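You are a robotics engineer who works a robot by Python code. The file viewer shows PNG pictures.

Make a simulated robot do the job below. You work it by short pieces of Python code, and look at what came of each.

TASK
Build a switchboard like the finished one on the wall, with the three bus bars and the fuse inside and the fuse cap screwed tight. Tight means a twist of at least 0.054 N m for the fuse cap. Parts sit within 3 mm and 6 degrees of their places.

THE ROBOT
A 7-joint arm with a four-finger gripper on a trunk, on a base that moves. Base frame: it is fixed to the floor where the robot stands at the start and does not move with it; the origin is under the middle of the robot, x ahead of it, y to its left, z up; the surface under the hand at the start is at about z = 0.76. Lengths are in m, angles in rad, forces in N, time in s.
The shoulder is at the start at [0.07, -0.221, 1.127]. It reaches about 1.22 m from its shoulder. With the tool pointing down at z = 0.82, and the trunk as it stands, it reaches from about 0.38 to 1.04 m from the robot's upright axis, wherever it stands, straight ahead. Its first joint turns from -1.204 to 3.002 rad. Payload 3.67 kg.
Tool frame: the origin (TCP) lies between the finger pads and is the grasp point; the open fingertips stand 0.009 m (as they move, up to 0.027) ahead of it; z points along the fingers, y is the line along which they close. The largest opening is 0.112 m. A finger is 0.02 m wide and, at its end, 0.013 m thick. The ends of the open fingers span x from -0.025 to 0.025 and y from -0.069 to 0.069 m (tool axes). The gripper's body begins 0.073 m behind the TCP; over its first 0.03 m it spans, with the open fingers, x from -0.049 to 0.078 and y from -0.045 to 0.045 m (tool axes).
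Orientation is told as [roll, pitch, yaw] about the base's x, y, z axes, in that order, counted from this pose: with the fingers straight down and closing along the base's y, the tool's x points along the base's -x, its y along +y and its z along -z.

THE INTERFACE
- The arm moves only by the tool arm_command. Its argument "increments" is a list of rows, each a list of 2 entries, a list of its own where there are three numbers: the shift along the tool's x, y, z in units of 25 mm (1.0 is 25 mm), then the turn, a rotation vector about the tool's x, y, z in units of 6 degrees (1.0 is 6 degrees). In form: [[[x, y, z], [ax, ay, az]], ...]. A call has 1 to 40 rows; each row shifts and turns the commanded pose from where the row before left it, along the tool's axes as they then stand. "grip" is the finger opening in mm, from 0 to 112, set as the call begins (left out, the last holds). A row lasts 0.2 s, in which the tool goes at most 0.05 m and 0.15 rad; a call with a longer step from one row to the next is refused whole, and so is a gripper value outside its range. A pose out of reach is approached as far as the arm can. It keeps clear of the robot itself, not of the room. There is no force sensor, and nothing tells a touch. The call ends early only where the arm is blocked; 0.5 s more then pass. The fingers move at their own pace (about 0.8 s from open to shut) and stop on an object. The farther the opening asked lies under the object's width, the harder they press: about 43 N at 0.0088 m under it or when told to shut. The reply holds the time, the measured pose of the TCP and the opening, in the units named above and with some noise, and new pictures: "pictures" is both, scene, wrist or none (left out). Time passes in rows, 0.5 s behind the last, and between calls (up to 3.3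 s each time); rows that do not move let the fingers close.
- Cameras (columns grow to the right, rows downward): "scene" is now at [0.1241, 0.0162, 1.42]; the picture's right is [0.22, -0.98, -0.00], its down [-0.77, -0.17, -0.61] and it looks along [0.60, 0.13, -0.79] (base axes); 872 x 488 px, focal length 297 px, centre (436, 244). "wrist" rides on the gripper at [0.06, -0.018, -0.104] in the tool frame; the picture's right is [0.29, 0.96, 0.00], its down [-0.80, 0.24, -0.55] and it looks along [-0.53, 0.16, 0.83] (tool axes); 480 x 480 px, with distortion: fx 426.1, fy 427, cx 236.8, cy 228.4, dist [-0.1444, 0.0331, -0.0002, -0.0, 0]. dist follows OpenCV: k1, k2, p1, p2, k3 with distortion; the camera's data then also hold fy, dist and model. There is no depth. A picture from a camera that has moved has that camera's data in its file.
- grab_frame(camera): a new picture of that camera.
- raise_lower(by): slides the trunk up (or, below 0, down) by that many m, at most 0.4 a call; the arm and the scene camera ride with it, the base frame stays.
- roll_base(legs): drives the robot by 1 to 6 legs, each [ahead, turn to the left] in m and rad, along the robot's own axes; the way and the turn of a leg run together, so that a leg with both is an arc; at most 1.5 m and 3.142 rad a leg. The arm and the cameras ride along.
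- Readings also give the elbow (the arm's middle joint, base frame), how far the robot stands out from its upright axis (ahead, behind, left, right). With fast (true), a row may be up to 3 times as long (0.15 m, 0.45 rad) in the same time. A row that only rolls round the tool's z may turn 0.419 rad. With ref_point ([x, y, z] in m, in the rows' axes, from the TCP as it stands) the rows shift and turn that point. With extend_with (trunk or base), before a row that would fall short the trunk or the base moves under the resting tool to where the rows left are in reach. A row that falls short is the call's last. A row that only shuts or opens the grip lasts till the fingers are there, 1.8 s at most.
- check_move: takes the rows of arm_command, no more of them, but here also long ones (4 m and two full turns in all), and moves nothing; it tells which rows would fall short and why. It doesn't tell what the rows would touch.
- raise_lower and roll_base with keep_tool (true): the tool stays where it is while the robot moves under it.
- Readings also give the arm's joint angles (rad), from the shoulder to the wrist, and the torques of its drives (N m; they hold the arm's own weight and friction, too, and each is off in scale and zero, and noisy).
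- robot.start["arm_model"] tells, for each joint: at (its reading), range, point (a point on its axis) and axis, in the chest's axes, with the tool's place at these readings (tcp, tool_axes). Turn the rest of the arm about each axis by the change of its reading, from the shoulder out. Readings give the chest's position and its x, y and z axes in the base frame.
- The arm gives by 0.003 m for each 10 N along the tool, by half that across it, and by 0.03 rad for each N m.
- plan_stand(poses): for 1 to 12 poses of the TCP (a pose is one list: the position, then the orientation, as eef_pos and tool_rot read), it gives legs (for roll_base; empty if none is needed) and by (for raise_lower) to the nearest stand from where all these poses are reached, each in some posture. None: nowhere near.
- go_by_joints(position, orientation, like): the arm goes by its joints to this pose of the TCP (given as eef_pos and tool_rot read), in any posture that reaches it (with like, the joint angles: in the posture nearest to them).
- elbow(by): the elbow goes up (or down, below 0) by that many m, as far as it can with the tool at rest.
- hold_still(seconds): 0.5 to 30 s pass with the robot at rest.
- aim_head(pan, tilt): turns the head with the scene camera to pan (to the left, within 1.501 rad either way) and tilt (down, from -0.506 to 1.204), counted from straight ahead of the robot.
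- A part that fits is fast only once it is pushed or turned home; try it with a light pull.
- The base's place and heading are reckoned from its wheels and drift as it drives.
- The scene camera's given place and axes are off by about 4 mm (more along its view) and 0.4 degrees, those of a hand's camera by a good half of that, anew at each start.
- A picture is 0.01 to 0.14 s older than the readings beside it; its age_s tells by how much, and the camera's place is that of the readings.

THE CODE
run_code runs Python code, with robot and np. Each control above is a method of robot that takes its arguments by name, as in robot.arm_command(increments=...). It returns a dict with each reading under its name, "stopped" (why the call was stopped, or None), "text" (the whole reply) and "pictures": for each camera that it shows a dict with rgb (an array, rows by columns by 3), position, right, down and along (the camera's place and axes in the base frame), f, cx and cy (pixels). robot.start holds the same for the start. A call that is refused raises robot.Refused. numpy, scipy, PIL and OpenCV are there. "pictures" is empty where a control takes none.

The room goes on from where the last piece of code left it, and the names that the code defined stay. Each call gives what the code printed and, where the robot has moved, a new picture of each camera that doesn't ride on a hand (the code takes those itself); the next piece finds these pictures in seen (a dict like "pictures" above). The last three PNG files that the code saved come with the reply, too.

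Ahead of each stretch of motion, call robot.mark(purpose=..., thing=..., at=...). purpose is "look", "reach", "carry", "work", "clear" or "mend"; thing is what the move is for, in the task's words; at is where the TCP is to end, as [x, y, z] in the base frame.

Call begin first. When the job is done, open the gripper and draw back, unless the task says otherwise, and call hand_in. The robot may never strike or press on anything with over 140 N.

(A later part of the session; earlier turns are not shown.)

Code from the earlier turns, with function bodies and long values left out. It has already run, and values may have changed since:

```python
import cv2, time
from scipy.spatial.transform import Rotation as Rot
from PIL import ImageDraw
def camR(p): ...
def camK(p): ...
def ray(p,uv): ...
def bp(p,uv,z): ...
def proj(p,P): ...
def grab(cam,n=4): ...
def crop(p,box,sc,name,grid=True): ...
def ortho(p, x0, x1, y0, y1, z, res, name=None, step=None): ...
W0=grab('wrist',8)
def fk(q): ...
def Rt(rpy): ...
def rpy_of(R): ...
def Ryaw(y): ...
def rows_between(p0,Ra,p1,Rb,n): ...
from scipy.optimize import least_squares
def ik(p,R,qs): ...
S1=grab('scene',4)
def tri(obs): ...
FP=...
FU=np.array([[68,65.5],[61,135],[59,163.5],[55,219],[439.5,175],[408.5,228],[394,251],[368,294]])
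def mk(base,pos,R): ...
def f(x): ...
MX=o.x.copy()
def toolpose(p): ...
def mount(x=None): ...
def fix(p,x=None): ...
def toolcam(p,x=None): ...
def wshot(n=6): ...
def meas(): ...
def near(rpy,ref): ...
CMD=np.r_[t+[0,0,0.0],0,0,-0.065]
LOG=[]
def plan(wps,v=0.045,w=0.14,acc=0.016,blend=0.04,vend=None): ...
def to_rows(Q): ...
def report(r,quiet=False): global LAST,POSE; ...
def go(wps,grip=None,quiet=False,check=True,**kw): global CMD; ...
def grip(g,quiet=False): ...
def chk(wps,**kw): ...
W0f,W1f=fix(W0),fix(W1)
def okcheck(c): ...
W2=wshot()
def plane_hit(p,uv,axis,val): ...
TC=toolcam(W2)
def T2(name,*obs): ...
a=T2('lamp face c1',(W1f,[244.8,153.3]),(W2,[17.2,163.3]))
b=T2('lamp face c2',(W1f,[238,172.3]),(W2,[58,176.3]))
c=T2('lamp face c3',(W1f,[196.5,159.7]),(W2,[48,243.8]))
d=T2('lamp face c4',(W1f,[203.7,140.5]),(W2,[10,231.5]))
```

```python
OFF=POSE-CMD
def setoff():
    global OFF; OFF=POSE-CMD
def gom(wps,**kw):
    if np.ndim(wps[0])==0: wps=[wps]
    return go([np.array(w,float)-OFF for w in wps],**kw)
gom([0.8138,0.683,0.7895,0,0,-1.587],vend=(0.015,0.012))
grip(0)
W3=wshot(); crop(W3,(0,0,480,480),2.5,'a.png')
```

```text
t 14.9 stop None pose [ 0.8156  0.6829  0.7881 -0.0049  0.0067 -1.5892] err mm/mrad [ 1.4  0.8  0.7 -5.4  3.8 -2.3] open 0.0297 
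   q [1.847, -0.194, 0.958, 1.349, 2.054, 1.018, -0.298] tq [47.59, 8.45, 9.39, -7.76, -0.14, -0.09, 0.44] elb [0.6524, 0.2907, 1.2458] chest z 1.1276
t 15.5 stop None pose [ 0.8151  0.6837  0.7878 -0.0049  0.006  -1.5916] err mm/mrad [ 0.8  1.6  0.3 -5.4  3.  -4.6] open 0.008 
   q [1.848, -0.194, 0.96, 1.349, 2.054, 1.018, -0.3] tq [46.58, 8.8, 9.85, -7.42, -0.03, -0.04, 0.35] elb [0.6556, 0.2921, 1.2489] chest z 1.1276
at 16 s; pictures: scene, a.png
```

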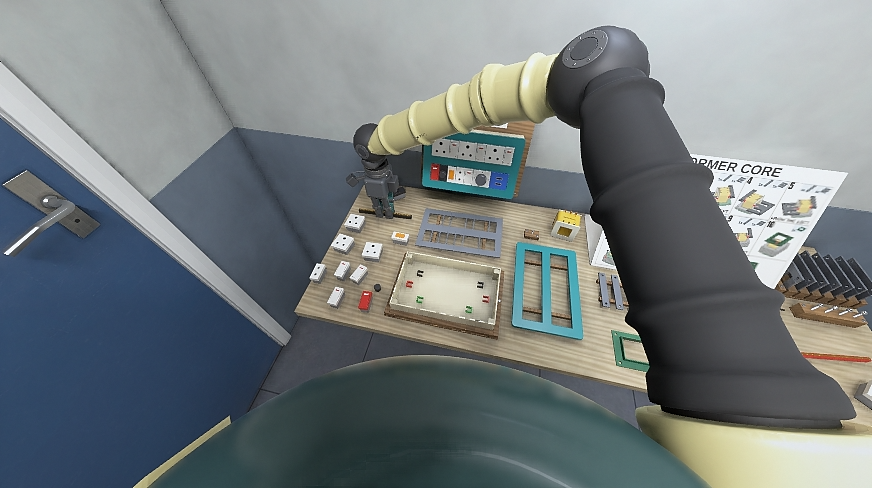

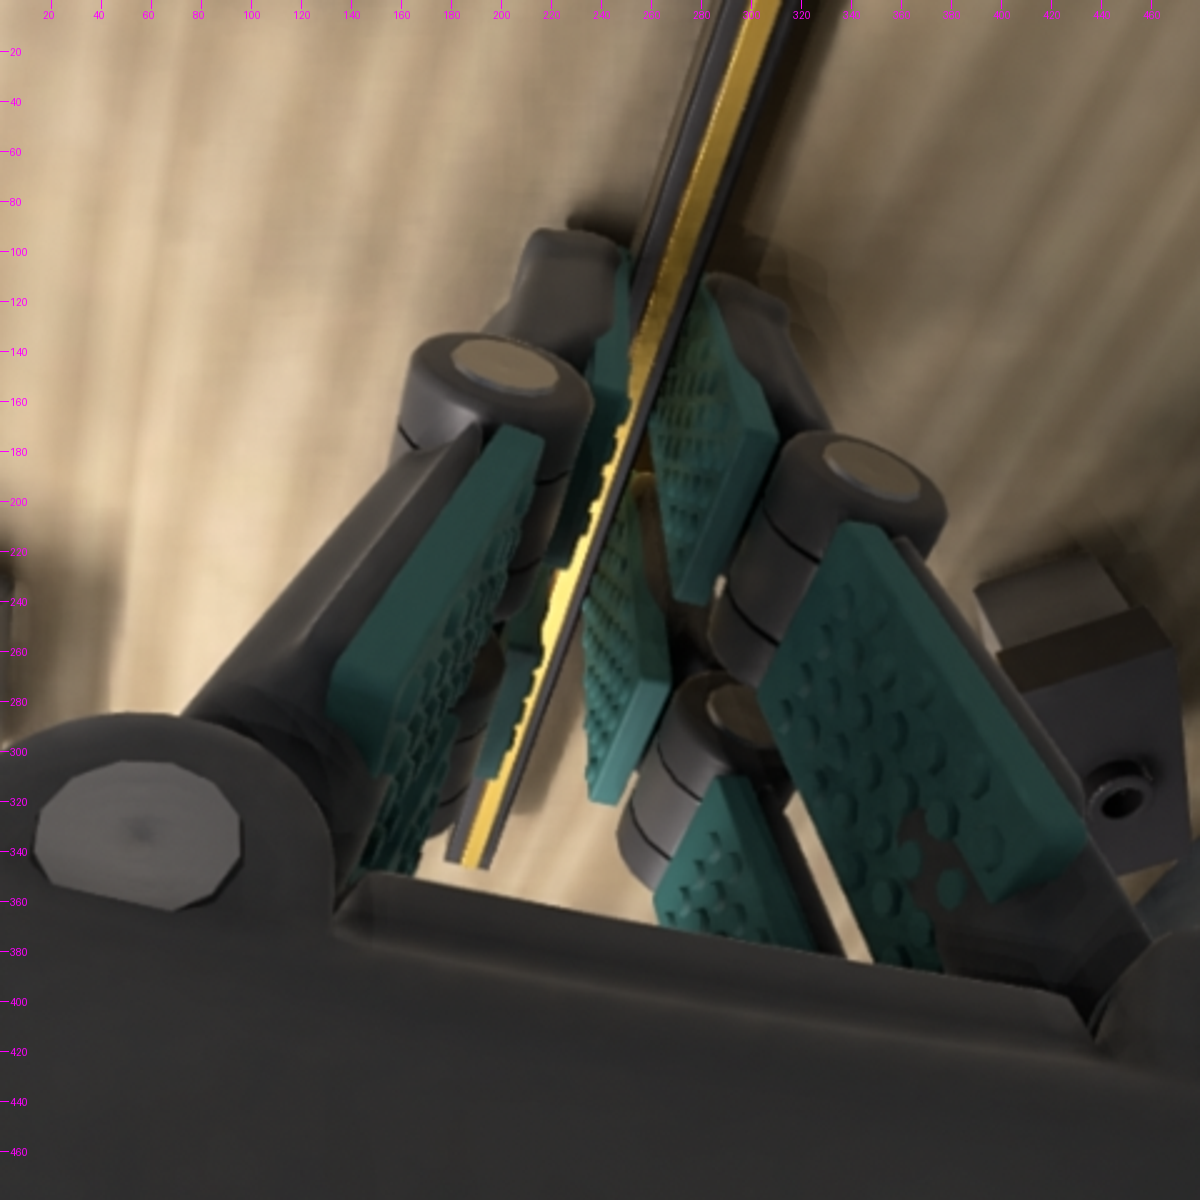

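```python
crop(W0f,(280,50,480,270),5.5,'a.png'); crop(W1f,(0,0,250,120),5.5,'b.png'); crop(S1,(380,240,510,345),11,'c.png')
print(bp(W3,[[177.5,343.5],[194.7,347.3]],0.771), bp(W2,[[197,241.5],[209.5,244.7]],0.771))
```

```text
[[0.8094 0.6043 0.771 ]
 [0.817  0.604  0.771 ]] [[0.8089 0.602  0.771 ]
 [0.8164 0.6017 0.771 ]]
at 16 s; pictures: a.png, b.png, c.png
```

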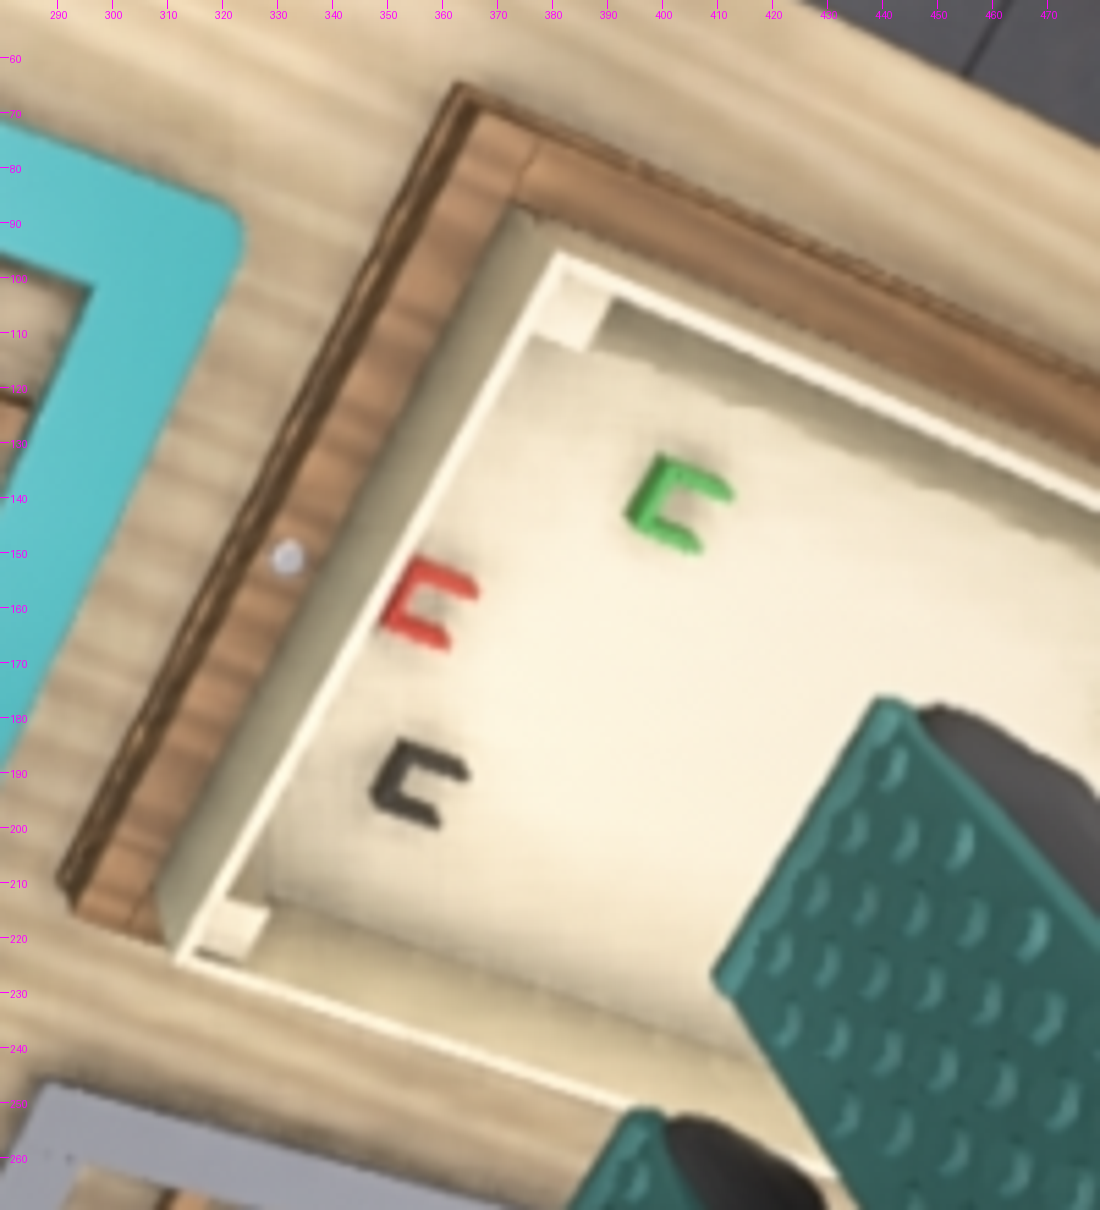

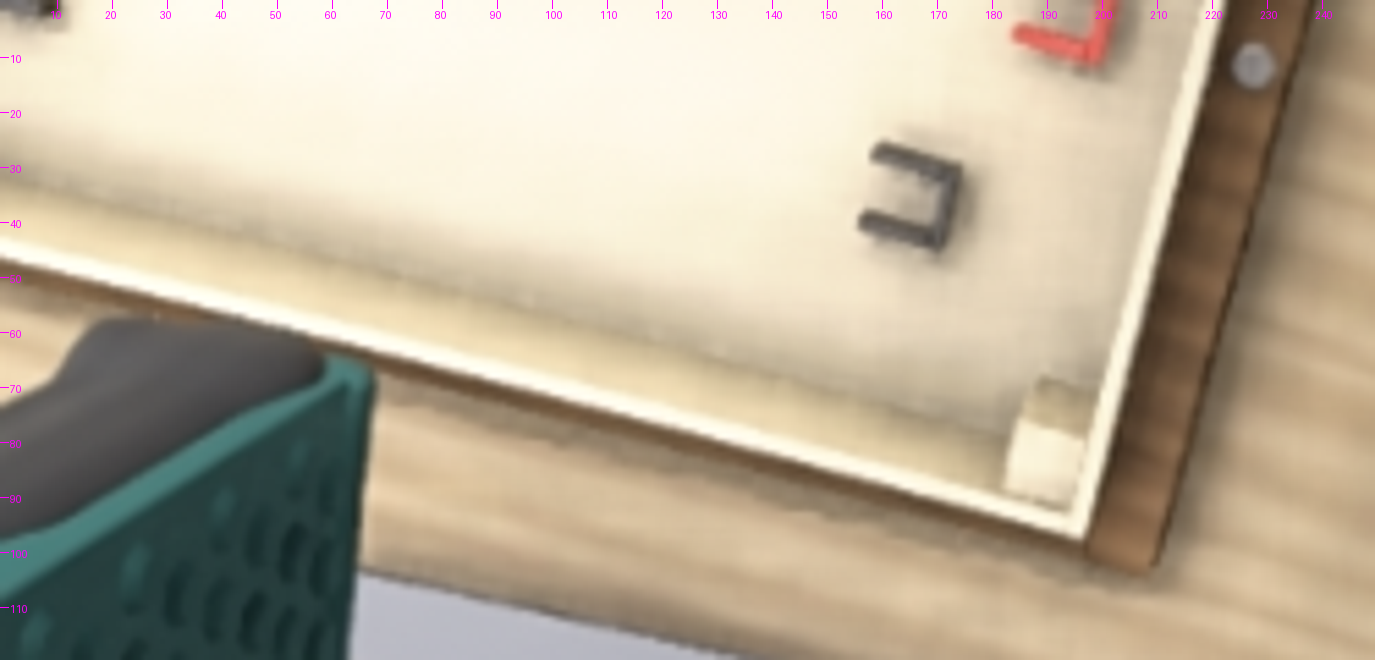

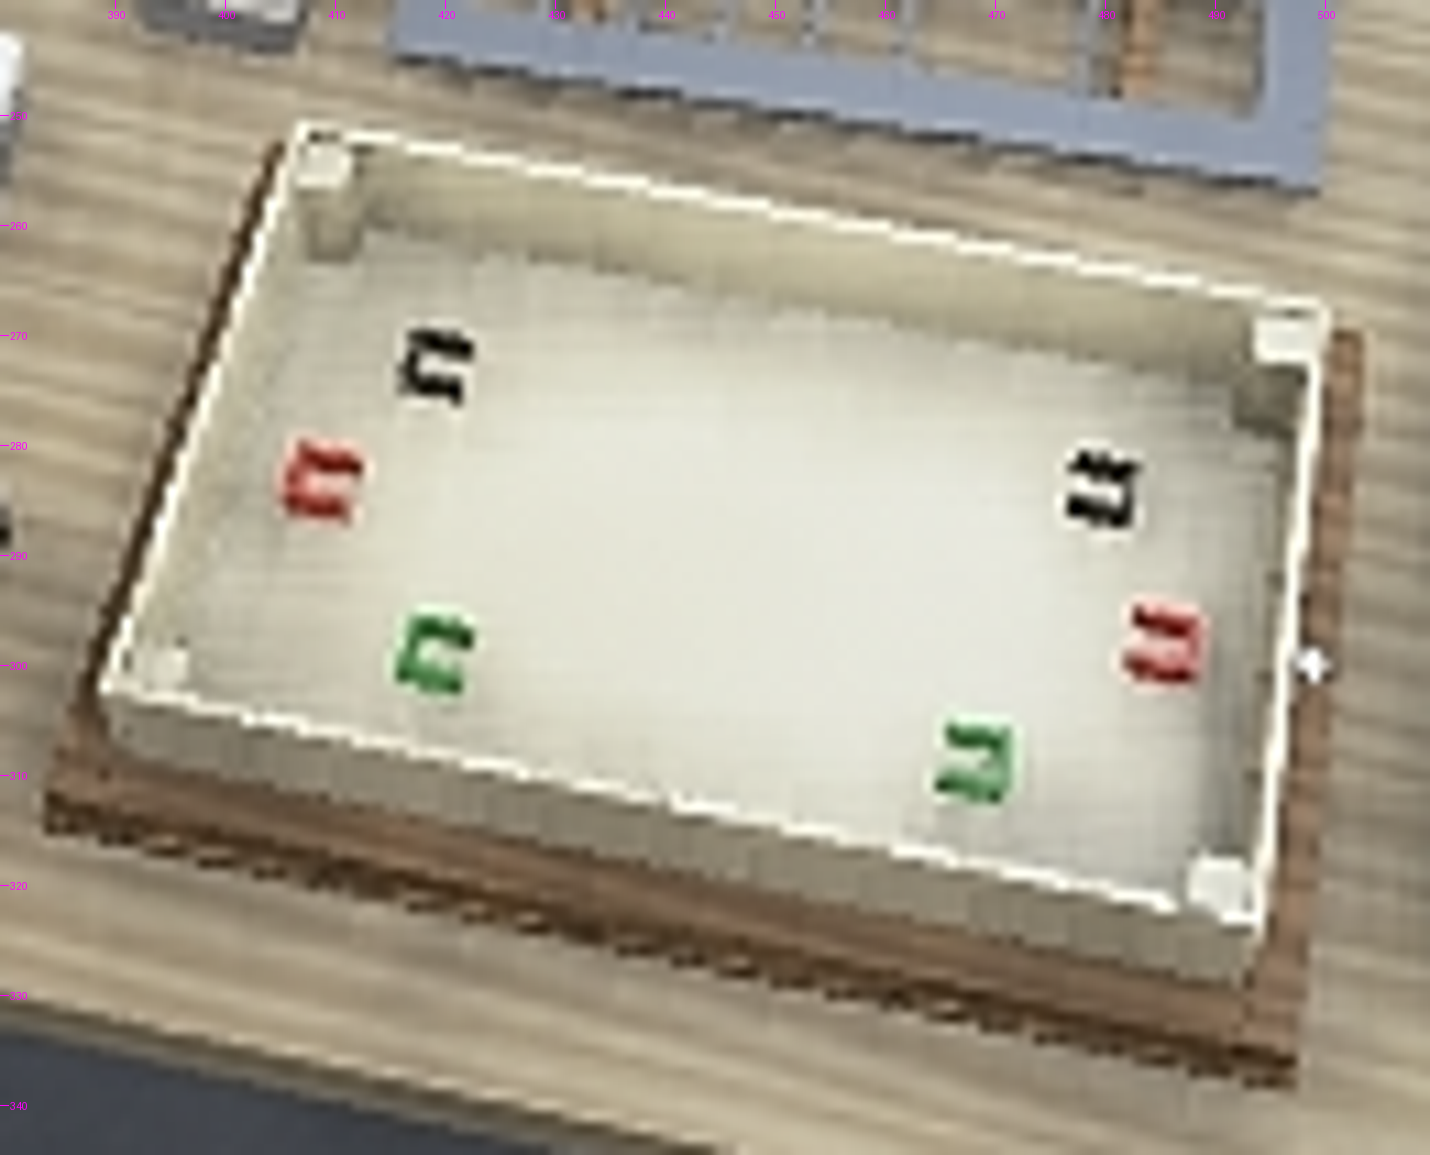

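```python
CH=Rot.from_euler('z',-0.065).as_matrix(); CP=np.array([0.1,0.4205,1.127])
for c,p,q,tq,op,ee in LOG:
    t,M,_,_=fk(np.array(q)); print('cmd',c,'\ncam',p,'\n fk',np.r_[CH@t+CP,rpy_of(CH@M)],'eef',ee)
T2('rim FL',(W1f,[196.7,97.6]),(S1,[406.3,250.5]))
T2('rim FR',(W0f,[311,224.8]),(S1,[500.5,267]))
T2('rim NR',(W0f,[380.3,95.3]),(S1,[494,324]))
T2('clip L',(W1f,[165.5,35.5]),(S1,[419,272.8]))
T2('clip R',(W0f,[355.5,192]),(S1,[479.7,284]))
T2('screw L',(W1f,[227.3,11.5]),(S1,[395,278]))
T2('screw R',(W0f,[331.7,150.8]),(S1,[498.5,299.8]))
for z in(0.765,0.77,0.775): print(z,bp(W1f,[[174.5,29.3],[170.7,45.3],[157.5,26],[155.5,41],[9,4]],z))
```

```text
cmd [ 0.812  0.684  0.865  0.     0.    -1.592] 
cam [ 0.8116  0.6849  0.8671 -0.0005 -0.0029 -1.5921] 
 fk [ 0.8132  0.6825  0.8688  0.0014 -0.0025 -1.5923] eef [0.8124, 0.684, 0.8668]
cmd [ 0.8142  0.6821  0.7874  0.0005  0.0029 -1.5869] 
cam [ 0.8156  0.6829  0.7881 -0.0049  0.0067 -1.5892] 
 fk [ 0.8143  0.6803  0.7863 -0.0034  0.0036 -1.5927] eef [0.8144, 0.6819, 0.7889]
cmd [ 0.8142  0.6821  0.7874  0.0005  0.0029 -1.5869] 
cam [ 0.8151  0.6837  0.7878 -0.0049  0.006  -1.5916] 
 fk [ 0.8143  0.6813  0.7877 -0.0026  0.0055 -1.5901] eef [0.8152, 0.682, 0.7894]
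rim FL [0.6603 0.5763 0.8061] [array([-2.4,  1. ]), array([-0.8,  0.4])]
rim FR [0.6375 0.3367 0.8216] [array([ 0. , -0.1]), array([-0. , -0.1])]
rim NR [0.4947 0.3467 0.8154] [array([-0.1, -1.5]), array([-0.2, -0.6])]
clip L [0.6193 0.5368 0.7731] [array([-2.4,  1. ]), array([-0.8,  0.4])]
clip R [0.6039 0.3804 0.7868] [array([ 0. , -0.3]), array([-0. , -0.1])]
screw L [0.5842 0.5882 0.7931] [array([-1.5,  0.4]), array([-0.5,  0.2])]
screw R [0.5658 0.3348 0.7916] [array([-0. , -0.7]), array([-0.1, -0.3])]
0.765 [[0.6122 0.5452 0.765 ]
 [0.6272 0.544  0.765 ]
 [0.6125 0.5292 0.765 ]
 [0.6263 0.5294 0.765 ]
 [0.6183 0.3885 0.765 ]]
0.77 [[0.6113 0.5457 0.77  ]
 [0.6262 0.5446 0.77  ]
 [0.6117 0.53   0.77  ]
 [0.6253 0.5301 0.77  ]
 [0.6174 0.3909 0.77  ]]
0.775 [[0.6105 0.5462 0.775 ]
 [0.6252 0.5451 0.775 ]
 [0.6109 0.5307 0.775 ]
 [0.6243 0.5308 0.775 ]
 [0.6165 0.3933 0.775 ]]
at 16 s; pictures: none, as the robot has not moved
```

```python
OFF=np.array([0.0005,0.001,0.001,0,0,0])
robot.mark(purpose='carry',thing='black bus bar',at=[0.613,0.461,0.805])
gom([[0.813,0.683,0.875,0,0,-1.59],[0.626,0.51,0.875,0,0,-1.63]],blend=0.05)
W4=wshot(); crop(W4,(0,0,480,480),2.5,'a.png'); ortho(W4,0.52,0.72,0.33,0.58,0.78,0.0002,'b.png')
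```

```text
t 18.2 stop None pose [ 0.6251  0.5106  0.8763 -0.0025  0.0042 -1.6257] err mm/mrad [-0.4  1.6  2.3 -2.5  4.2  4.3] open 0.008 
   q [2.192, 0.098, 0.918, 2.093, 1.963, 0.824, 0.047] tq [36.63, 7.41, 7.82, -6.41, -0.02, 0.06, 0.37] elb [0.5896, 0.1473, 1.408] chest z 1.1273
at 18 s; pictures: scene, a.png, b.png
```

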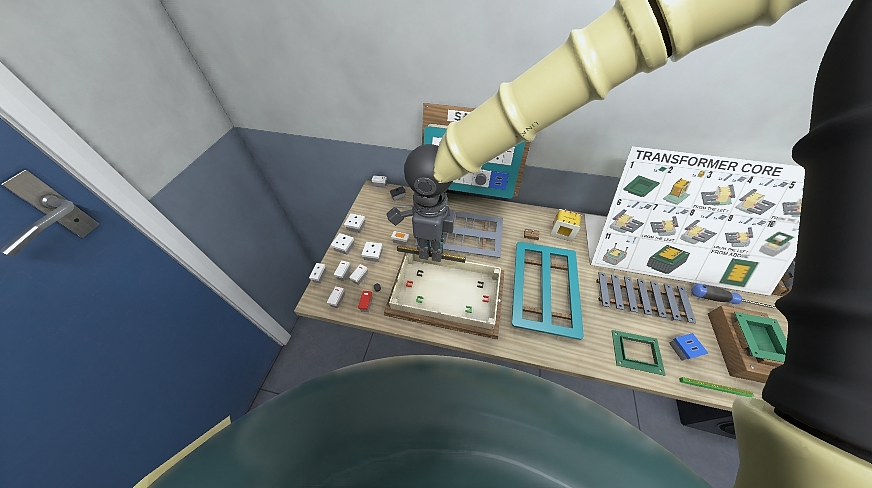

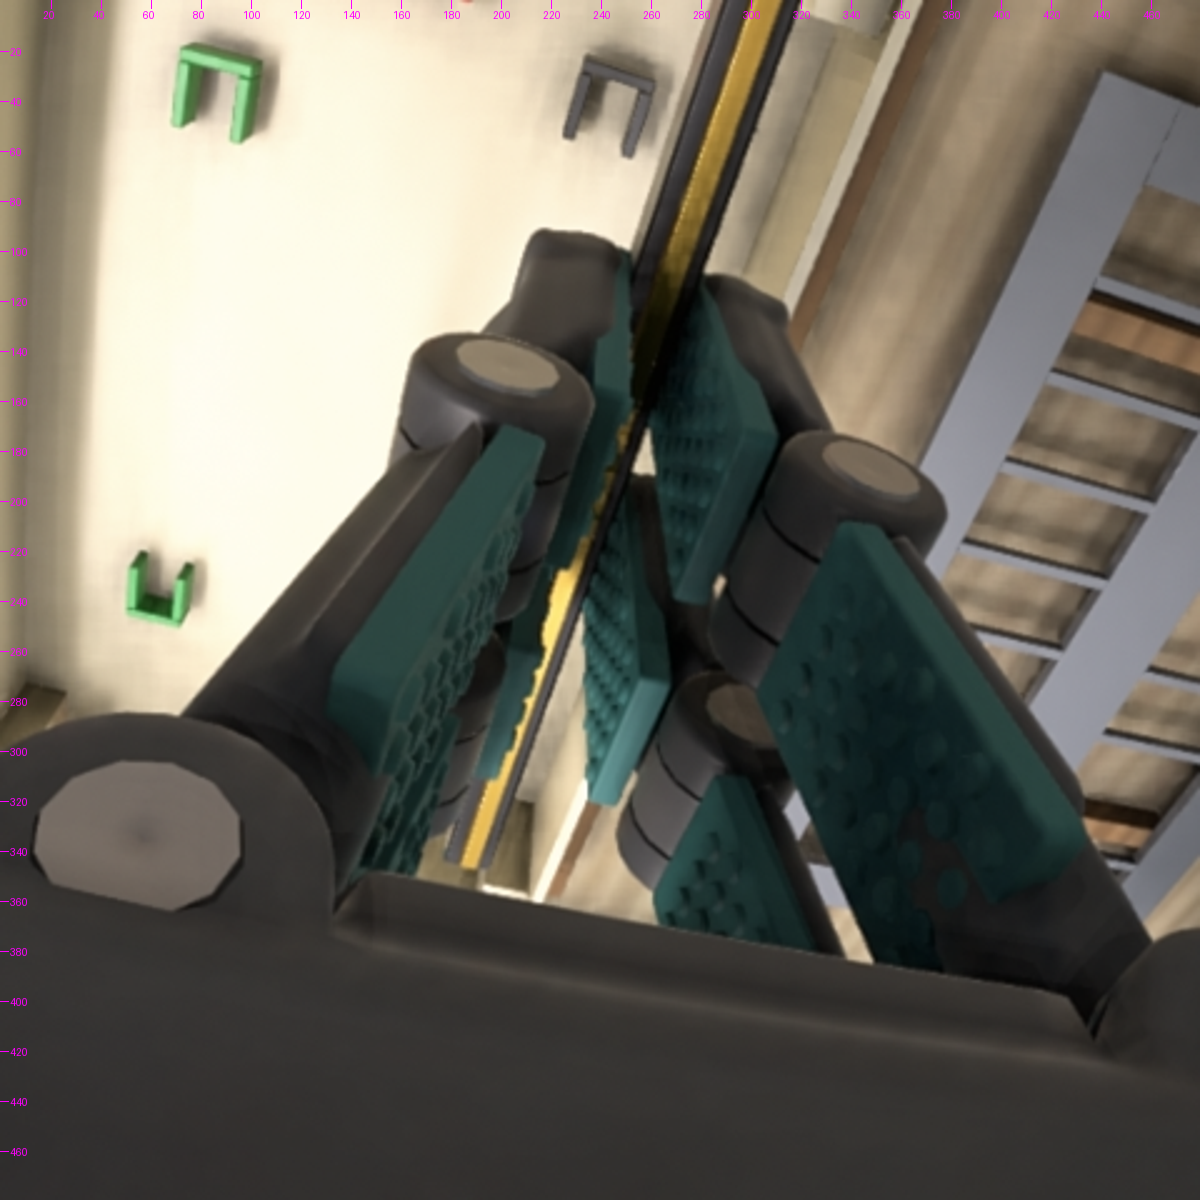

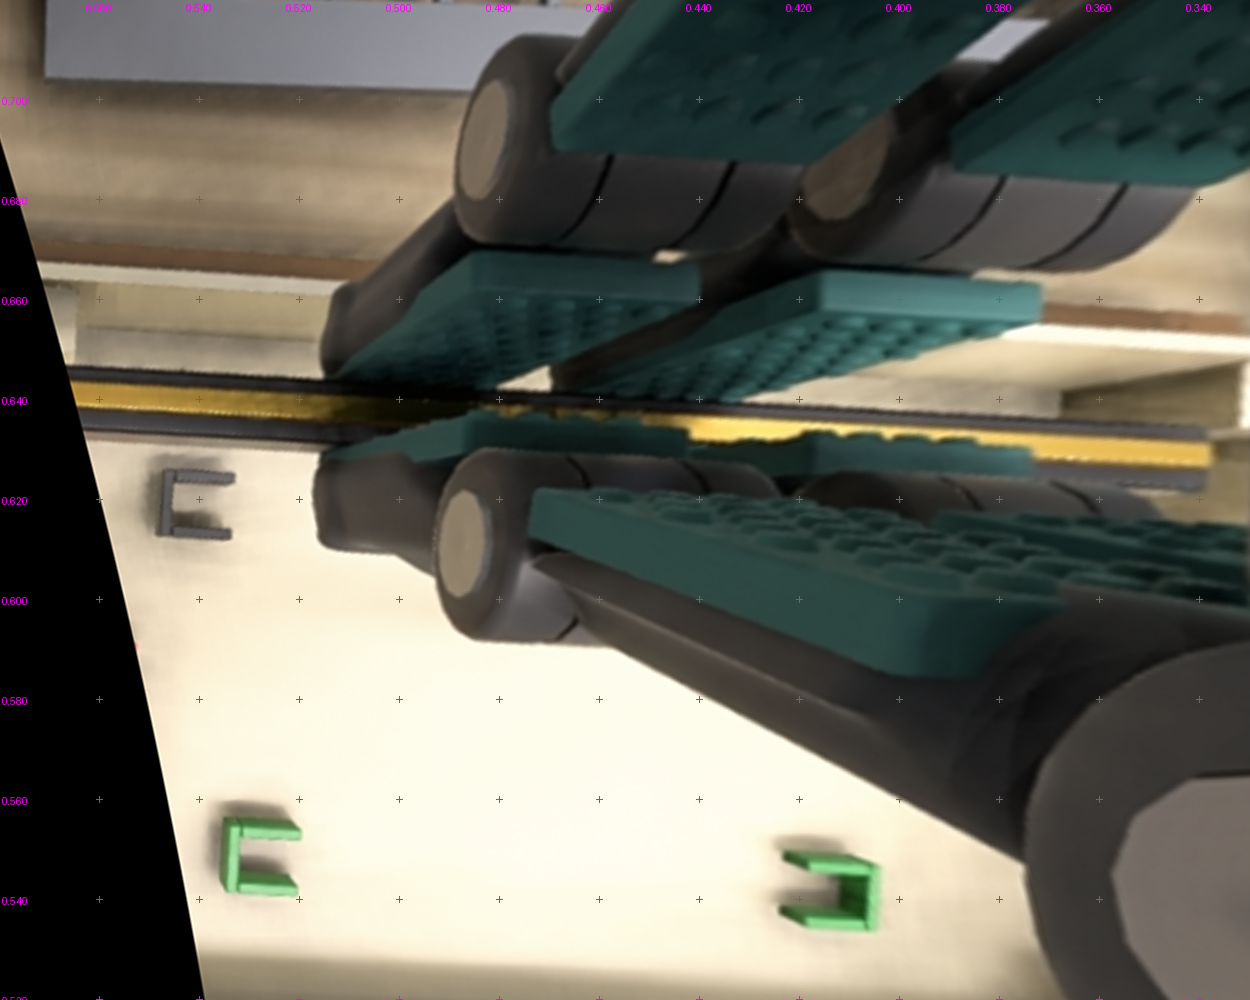

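```python
from scipy.ndimage import map_coordinates, gaussian_filter1d
print(seen['scene']['position'],S1['position'])
def edge_pts(p,segs,s=4.0,sp=3.0,thr=8,colfn=None,mask=None,trim=2.5,sin=None):
    # segs: (N,2,3), face lies on the left of P0->P1 seen from above
    img=p['rgb'].astype(float); out=[]; sin=s if sin is None else sin
    ts=np.arange(-sin,s+.01,0.25); Rc=camR(p)
    for k,(A_,B_) in enumerate(segs):
        if min((A_-p['position'])@Rc[:,2],(B_-p['position'])@Rc[:,2])<0.02: continue
        us=np.linspace(0,1,200); P=A_+us[:,None]*(B_-A_); c=(P-p['position'])@Rc
        ok=np.hypot(c[:,0],c[:,1])/c[:,2]<0.95
        if ok.sum()<3: continue
        us=us[ok];P=P[ok]; uv=proj(p,P); L=np.r_[0,np.cumsum(np.linalg.norm(np.diff(uv,axis=0),axis=1))]
        for l in np.arange(trim,L[-1]-trim+1e-6,sp):
            u=np.interp(l,L,us); X=A_+u*(B_-A_); d=(B_-A_)/np.linalg.norm(B_-A_)
            x,x2,xo=proj(p,[X,X+d*1e-4,X+np.cross(d,[0,0,1])*1e-4]); t=(x2-x)/np.linalg.norm(x2-x); n=np.array([t[1],-t[0]])
            if n@(xo-x)<0: n=-n
            if x.min()<s+2 or x[0]>img.shape[1]-s-3 or x[1]>img.shape[0]-s-3: continue
            if mask is not None and mask[int(round(x[1])),int(round(x[0]))]: continue
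            pr=0
            for o_ in(-1,0,1):
                q=x+ts[:,None]*n+o_*t; pr=pr+np.stack([map_coordinates(img[...,c],[q[:,1],q[:,0]],order=1) for c in range(3)],1)/3
            g=np.linalg.norm(gaussian_filter1d(pr,2,axis=0,order=1,mode='nearest'),axis=1)*4
            if g.max()<thr: continue
            pk=[i for i in range(2,len(g)-2) if g[i]>=g[i-1] and g[i]>g[i+1] and g[i]>max(thr,0.45*g.max())]
            if colfn is not None: pk=[i for i in pk if colfn(pr[max(0,i-7)])]
            if not pk: continue
            i=pk[0]; dd=0.5*(g[i-1]-g[i+1])/(g[i-1]-2*g[i]+g[i+1])
            out.append((k,u,*(x+(ts[i]+dd*0.25)*n),*n))
    return np.array(out).reshape(-1,6)
def edge_res(p,segs,E):
    if len(E)==0: return np.zeros(0)
    k=E[:,0].astype(int); X=segs[k,0]+E[:,1:2]*(segs[k,1]-segs[k,0])
    return ((proj(p,X).reshape(-1,2)-E[:,2:4])*E[:,4:6]).sum(1)
def rect(cx,cy,lx,ly,hole=False):
    c=np.array([[cx-lx/2,cy-ly/2,0],[cx+lx/2,cy-ly/2,0],[cx+lx/2,cy+ly/2,0],[cx-lx/2,cy+ly/2,0]])
    if hole: c=c[::-1]
    return np.stack([c,np.roll(c,-1,0)],1)
def place(segs,x,y,z,yaw,rx=0,ry=0): return segs@Rot.from_euler('xyz',[rx,ry,yaw]).as_matrix().T+[x,y,z]
def overlay(p,segs,name,box=(0,0,480,480),sc=2.5,E=None,col=(255,0,0)):
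    im=crop(p,box,sc,name); d=ImageDraw.Draw(im); Rc=camR(p)
    for A_,B_ in segs:
        P=np.linspace(A_,B_,30); c=(P-p['position'])@Rc; ok=(c[:,2]>0.02)&(np.hypot(c[:,0],c[:,1])/np.abs(c[:,2])<(0.95 if 'dist' in p else 3))
        if ok.sum()>1: d.line([tuple(x) for x in (proj(p,P[ok])-box[:2]+.5)*sc],fill=col)
    if E is not None:
        for x in (E[:,2:4]-box[:2]+.5)*sc: d.ellipse([x[0]-1,x[1]-1,x[0]+1,x[1]+1],fill=(0,255,0))
    im.save(name)
TOPR=[2,1,2,1,2,1]; BOTR=[1,1,1,1,1,2,2]
def slots(pitch,b0):
    out=[]
    for row,sg in((TOPR,1),(BOTR,-1)):
        a=4.5
        for n in row: out.append((sg*b0,(a-n/2)*pitch,n)); a-=n
    return out
def gridsegs(g):
    LX,LY,pitch,b0,h,dv=g
    return np.concatenate([rect(0,0,LX,LY)]+[rect(b,a,h,n*pitch-dv,True) for b,a,n in slots(pitch,b0)])
G=np.array([0.1415,0.232,0.0222,0.0327,0.040,0.003]); GP=np.array([0.7755,0.4515,0.771,-0.02])
isgrid=lambda c:(c[2]>c[0]+3) and c[2]>95 and abs(c[1]-c[0])<14
overlay(W1f,place(gridsegs(G),*GP),'a.png'); overlay(W4,place(gridsegs(G),*GP),'b.png'); overlay(W0f,place(gridsegs(G),*GP),'c.png')
```

```text
[0.2252 0.4293 1.4202] [0.2251 0.4296 1.42  ]
at 18 s; pictures: a.png, b.png, c.png
```

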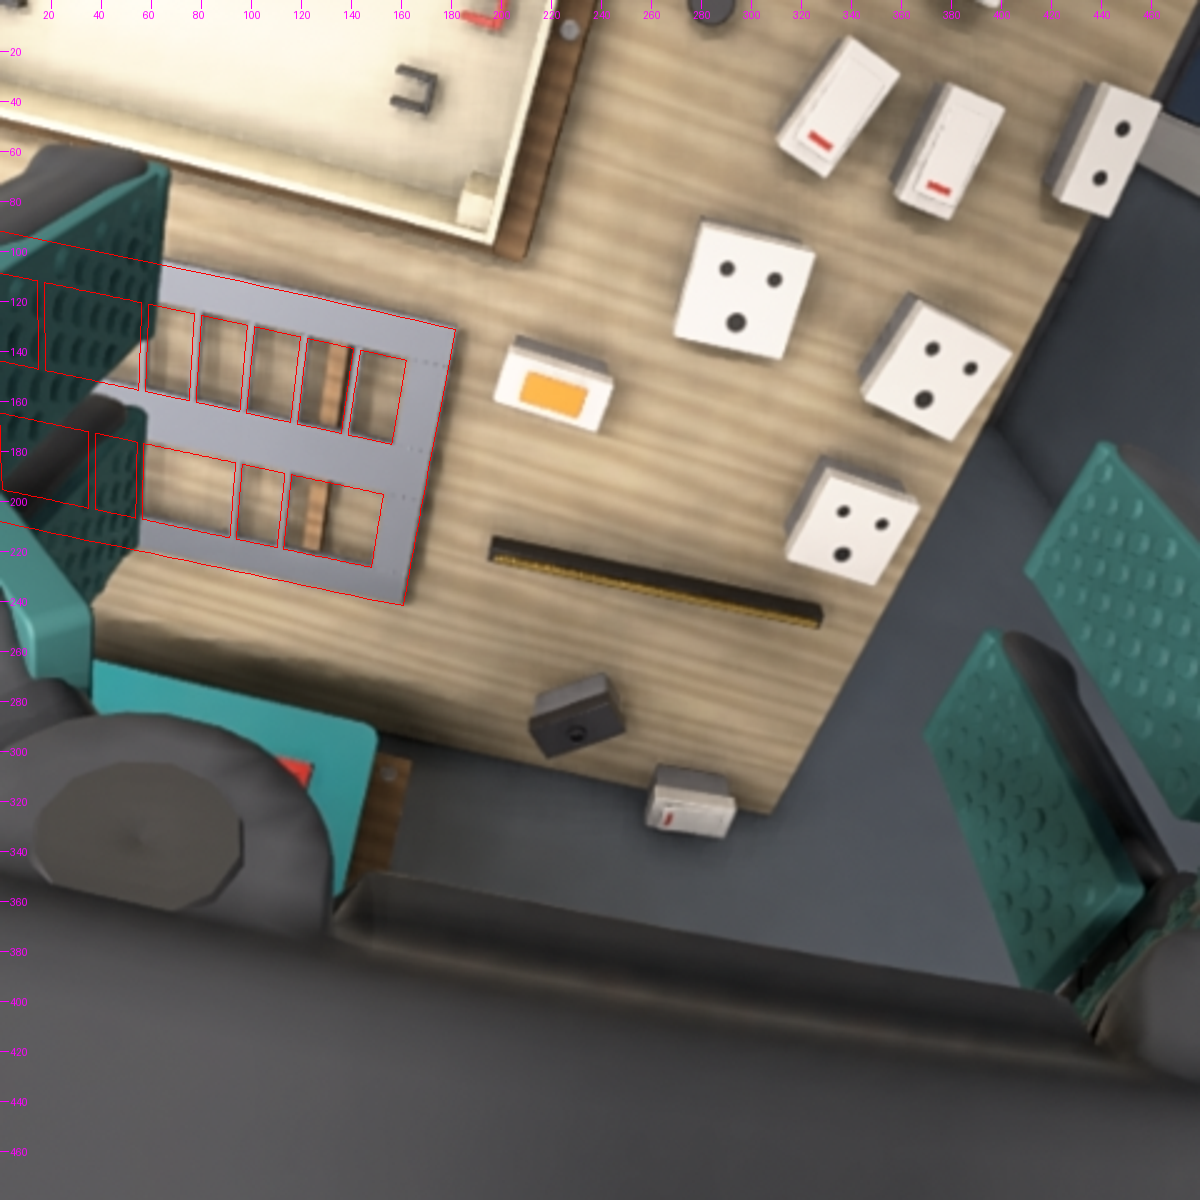

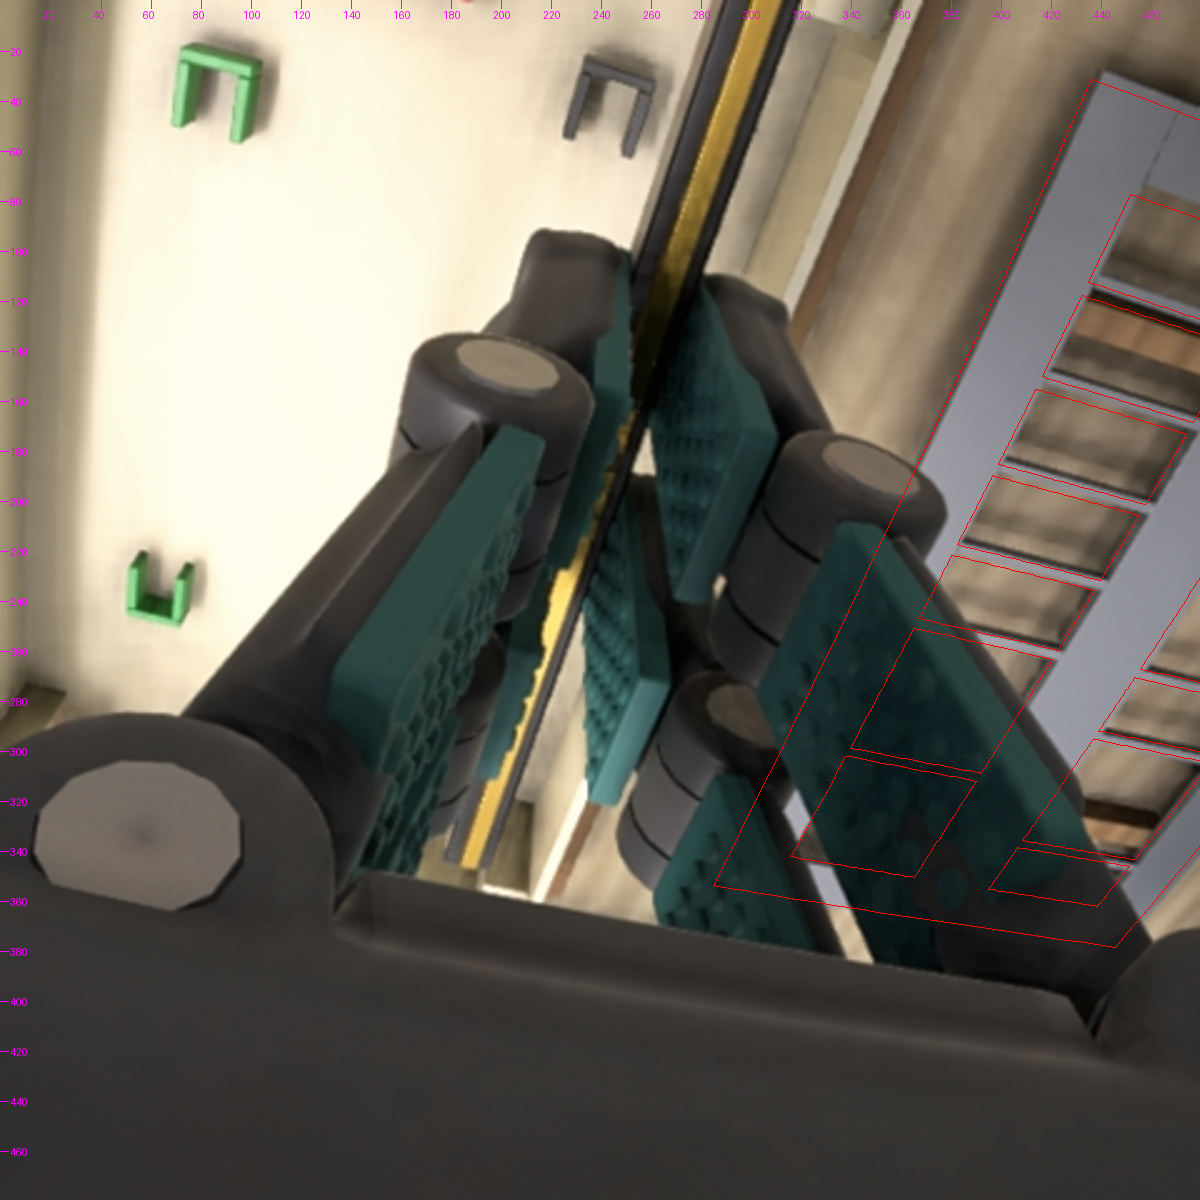

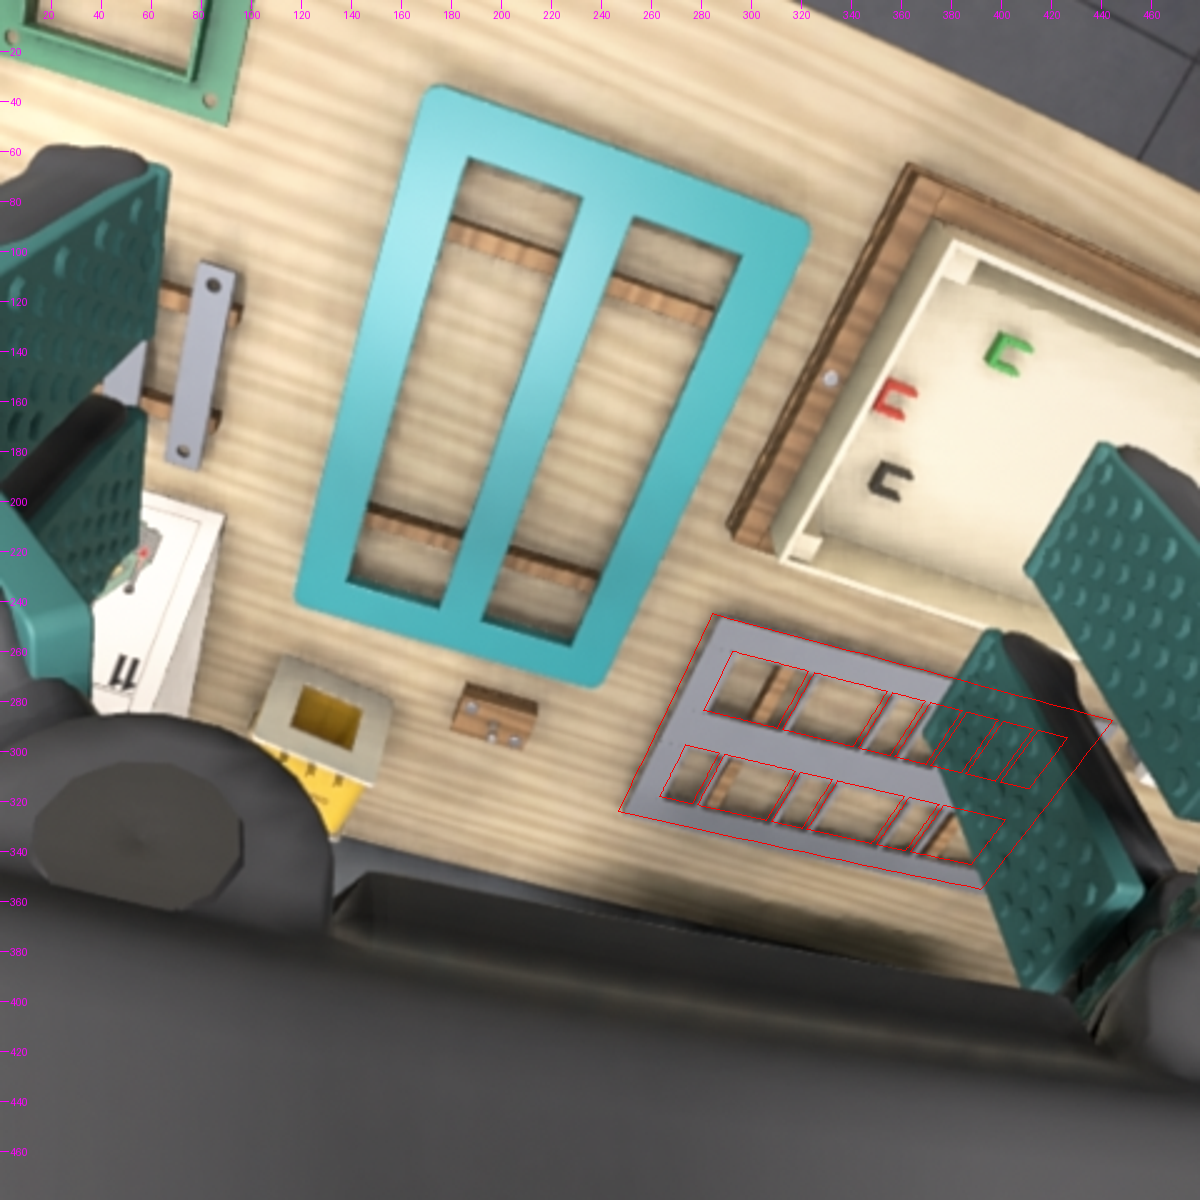

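```python
def shiftcam(p,d):
    Rz=Rot.from_euler('z',d[2]).as_matrix(); c=np.array([0.6,0.45,0])
    q=mk(p,Rz@(p['position']-c)+c+[d[0],d[1],0],Rz@camR(p)); return q
def bodymask():
    m=np.zeros((480,480),np.uint8); cv2.fillPoly(m,[np.array([[0,295],[55,280],[110,292],[137,330],[146,345],[427,393],[440,395],[480,365],[480,480],[0,480]])],1); return m>0
BM=bodymask()
def gmask(p):
    a=p['rgb'].astype(int); teal=(a[...,1]-a[...,0]>14)&(abs(a[...,1]-a[...,2])<18)&(a[...,1]<150)
    dark=(a.max(2)<85)&(a.max(2)-a.min(2)<14)
    dark=cv2.morphologyEx(dark.astype(np.uint8),cv2.MORPH_OPEN,np.ones((7,7)))>0
    teal=cv2.morphologyEx(teal.astype(np.uint8),cv2.MORPH_OPEN,np.ones((3,3)))>0
    return cv2.dilate((teal|dark|BM).astype(np.uint8),np.ones((7,7)))>0
ims=[W0f,W1f,W2,W4]; masks=[gmask(p) for p in ims]
x=np.r_[MX,G*1e3,GP*1e3,0,0,0]
def cams(x): 
    cs=[fix(p,x[:6]) for p in ims]; cs[0]=shiftcam(cs[0],x[16:19]*1e-3); return cs
def sg(x): return place(gridsegs(x[6:12]*1e-3),*(x[12:16]*1e-3))
def fres(x):
    return (proj(toolcam(W0,x[:6]),FP)-FU).ravel()
x[16:19]=[-1,-2.5,0]
for it,s_ in enumerate((5,4,3,2.5,2.5)):
    Es=[edge_pts(c,sg(x),s=s_,sin=s_ if it<2 else 2,colfn=isgrid,mask=m) for c,m in zip(cams(x),masks)]
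    def f(x): return np.r_[np.concatenate([edge_res(c,sg(x),E) for c,E in zip(cams(x),Es)])/0.6,fres(x)/1.0,x[:3]/2.5,x[3:6]/4,x[16:19]/10]
    o=least_squares(f,x,loss='soft_l1'); x=o.x
    print([ (len(E),round(float(np.median(abs(edge_res(c,sg(x),E)))),2)) for c,E in zip(cams(x),Es)],x.round(2))
print(fres(x).round(1)); print(np.sqrt(np.diag(np.linalg.inv(o.jac.T@o.jac))).round(2))
XB=x.copy()
for c,E,n in zip(cams(x)[1:],Es[1:],'abc'): overlay(c,sg(x),n+'.png',E=E)
```

```text
[(179, 0.15), (218, 0.16), (66, 0.11), (313, 0.07)] [  1.07  -0.86   0.39   2.3   -4.9    0.57 142.37 231.47  22.37  32.9   40.81   2.83 775.67 451.72 772.69 -28.38  -3.77  -3.18   1.35]
[(189, 0.15), (205, 0.17), (66, 0.1), (309, 0.08)] [  1.02  -0.84   0.4    2.51  -4.75   0.33 142.39 231.4   22.35  32.9   40.8    2.81 775.67 451.77 772.66 -28.63  -3.68  -3.05   1.02]
[(188, 0.15), (210, 0.17), (69, 0.1), (339, 0.06)] [  1.    -0.8    0.45   2.53  -4.78   0.47 142.37 231.6   22.37  32.89  40.79   2.87 775.65 451.67 772.66 -28.82  -3.73  -3.18   0.94]
[(187, 0.14), (210, 0.16), (69, 0.11), (340, 0.06)] [  0.96  -0.84   0.44   2.52  -4.61   0.43 142.36 231.58  22.38  32.89  40.79   2.87 775.64 451.65 772.63 -28.72  -3.71  -3.2    1.26]
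[(187, 0.15), (210, 0.16), (67, 0.1), (340, 0.06)] [  0.96  -0.83   0.46   2.51  -4.66   0.45 142.36 231.65  22.38  32.89  40.79   2.87 775.65 451.64 772.62 -28.74  -3.71  -3.2    0.83]
[-4.5 -2.  -3.9 -2.7 -4.3 -0.5 -3.9 -1.5  1.3 -0.5  0.8 -0.9  0.7 -0.2  0.1 -0.6]
[0.25 0.32 0.36 0.87 0.72 0.67 0.13 0.2  0.02 0.05 0.07 0.06 0.13 0.2  0.47 0.71 0.29 0.47 2.01]
at 18 s; pictures: a.png, b.png, c.png
```

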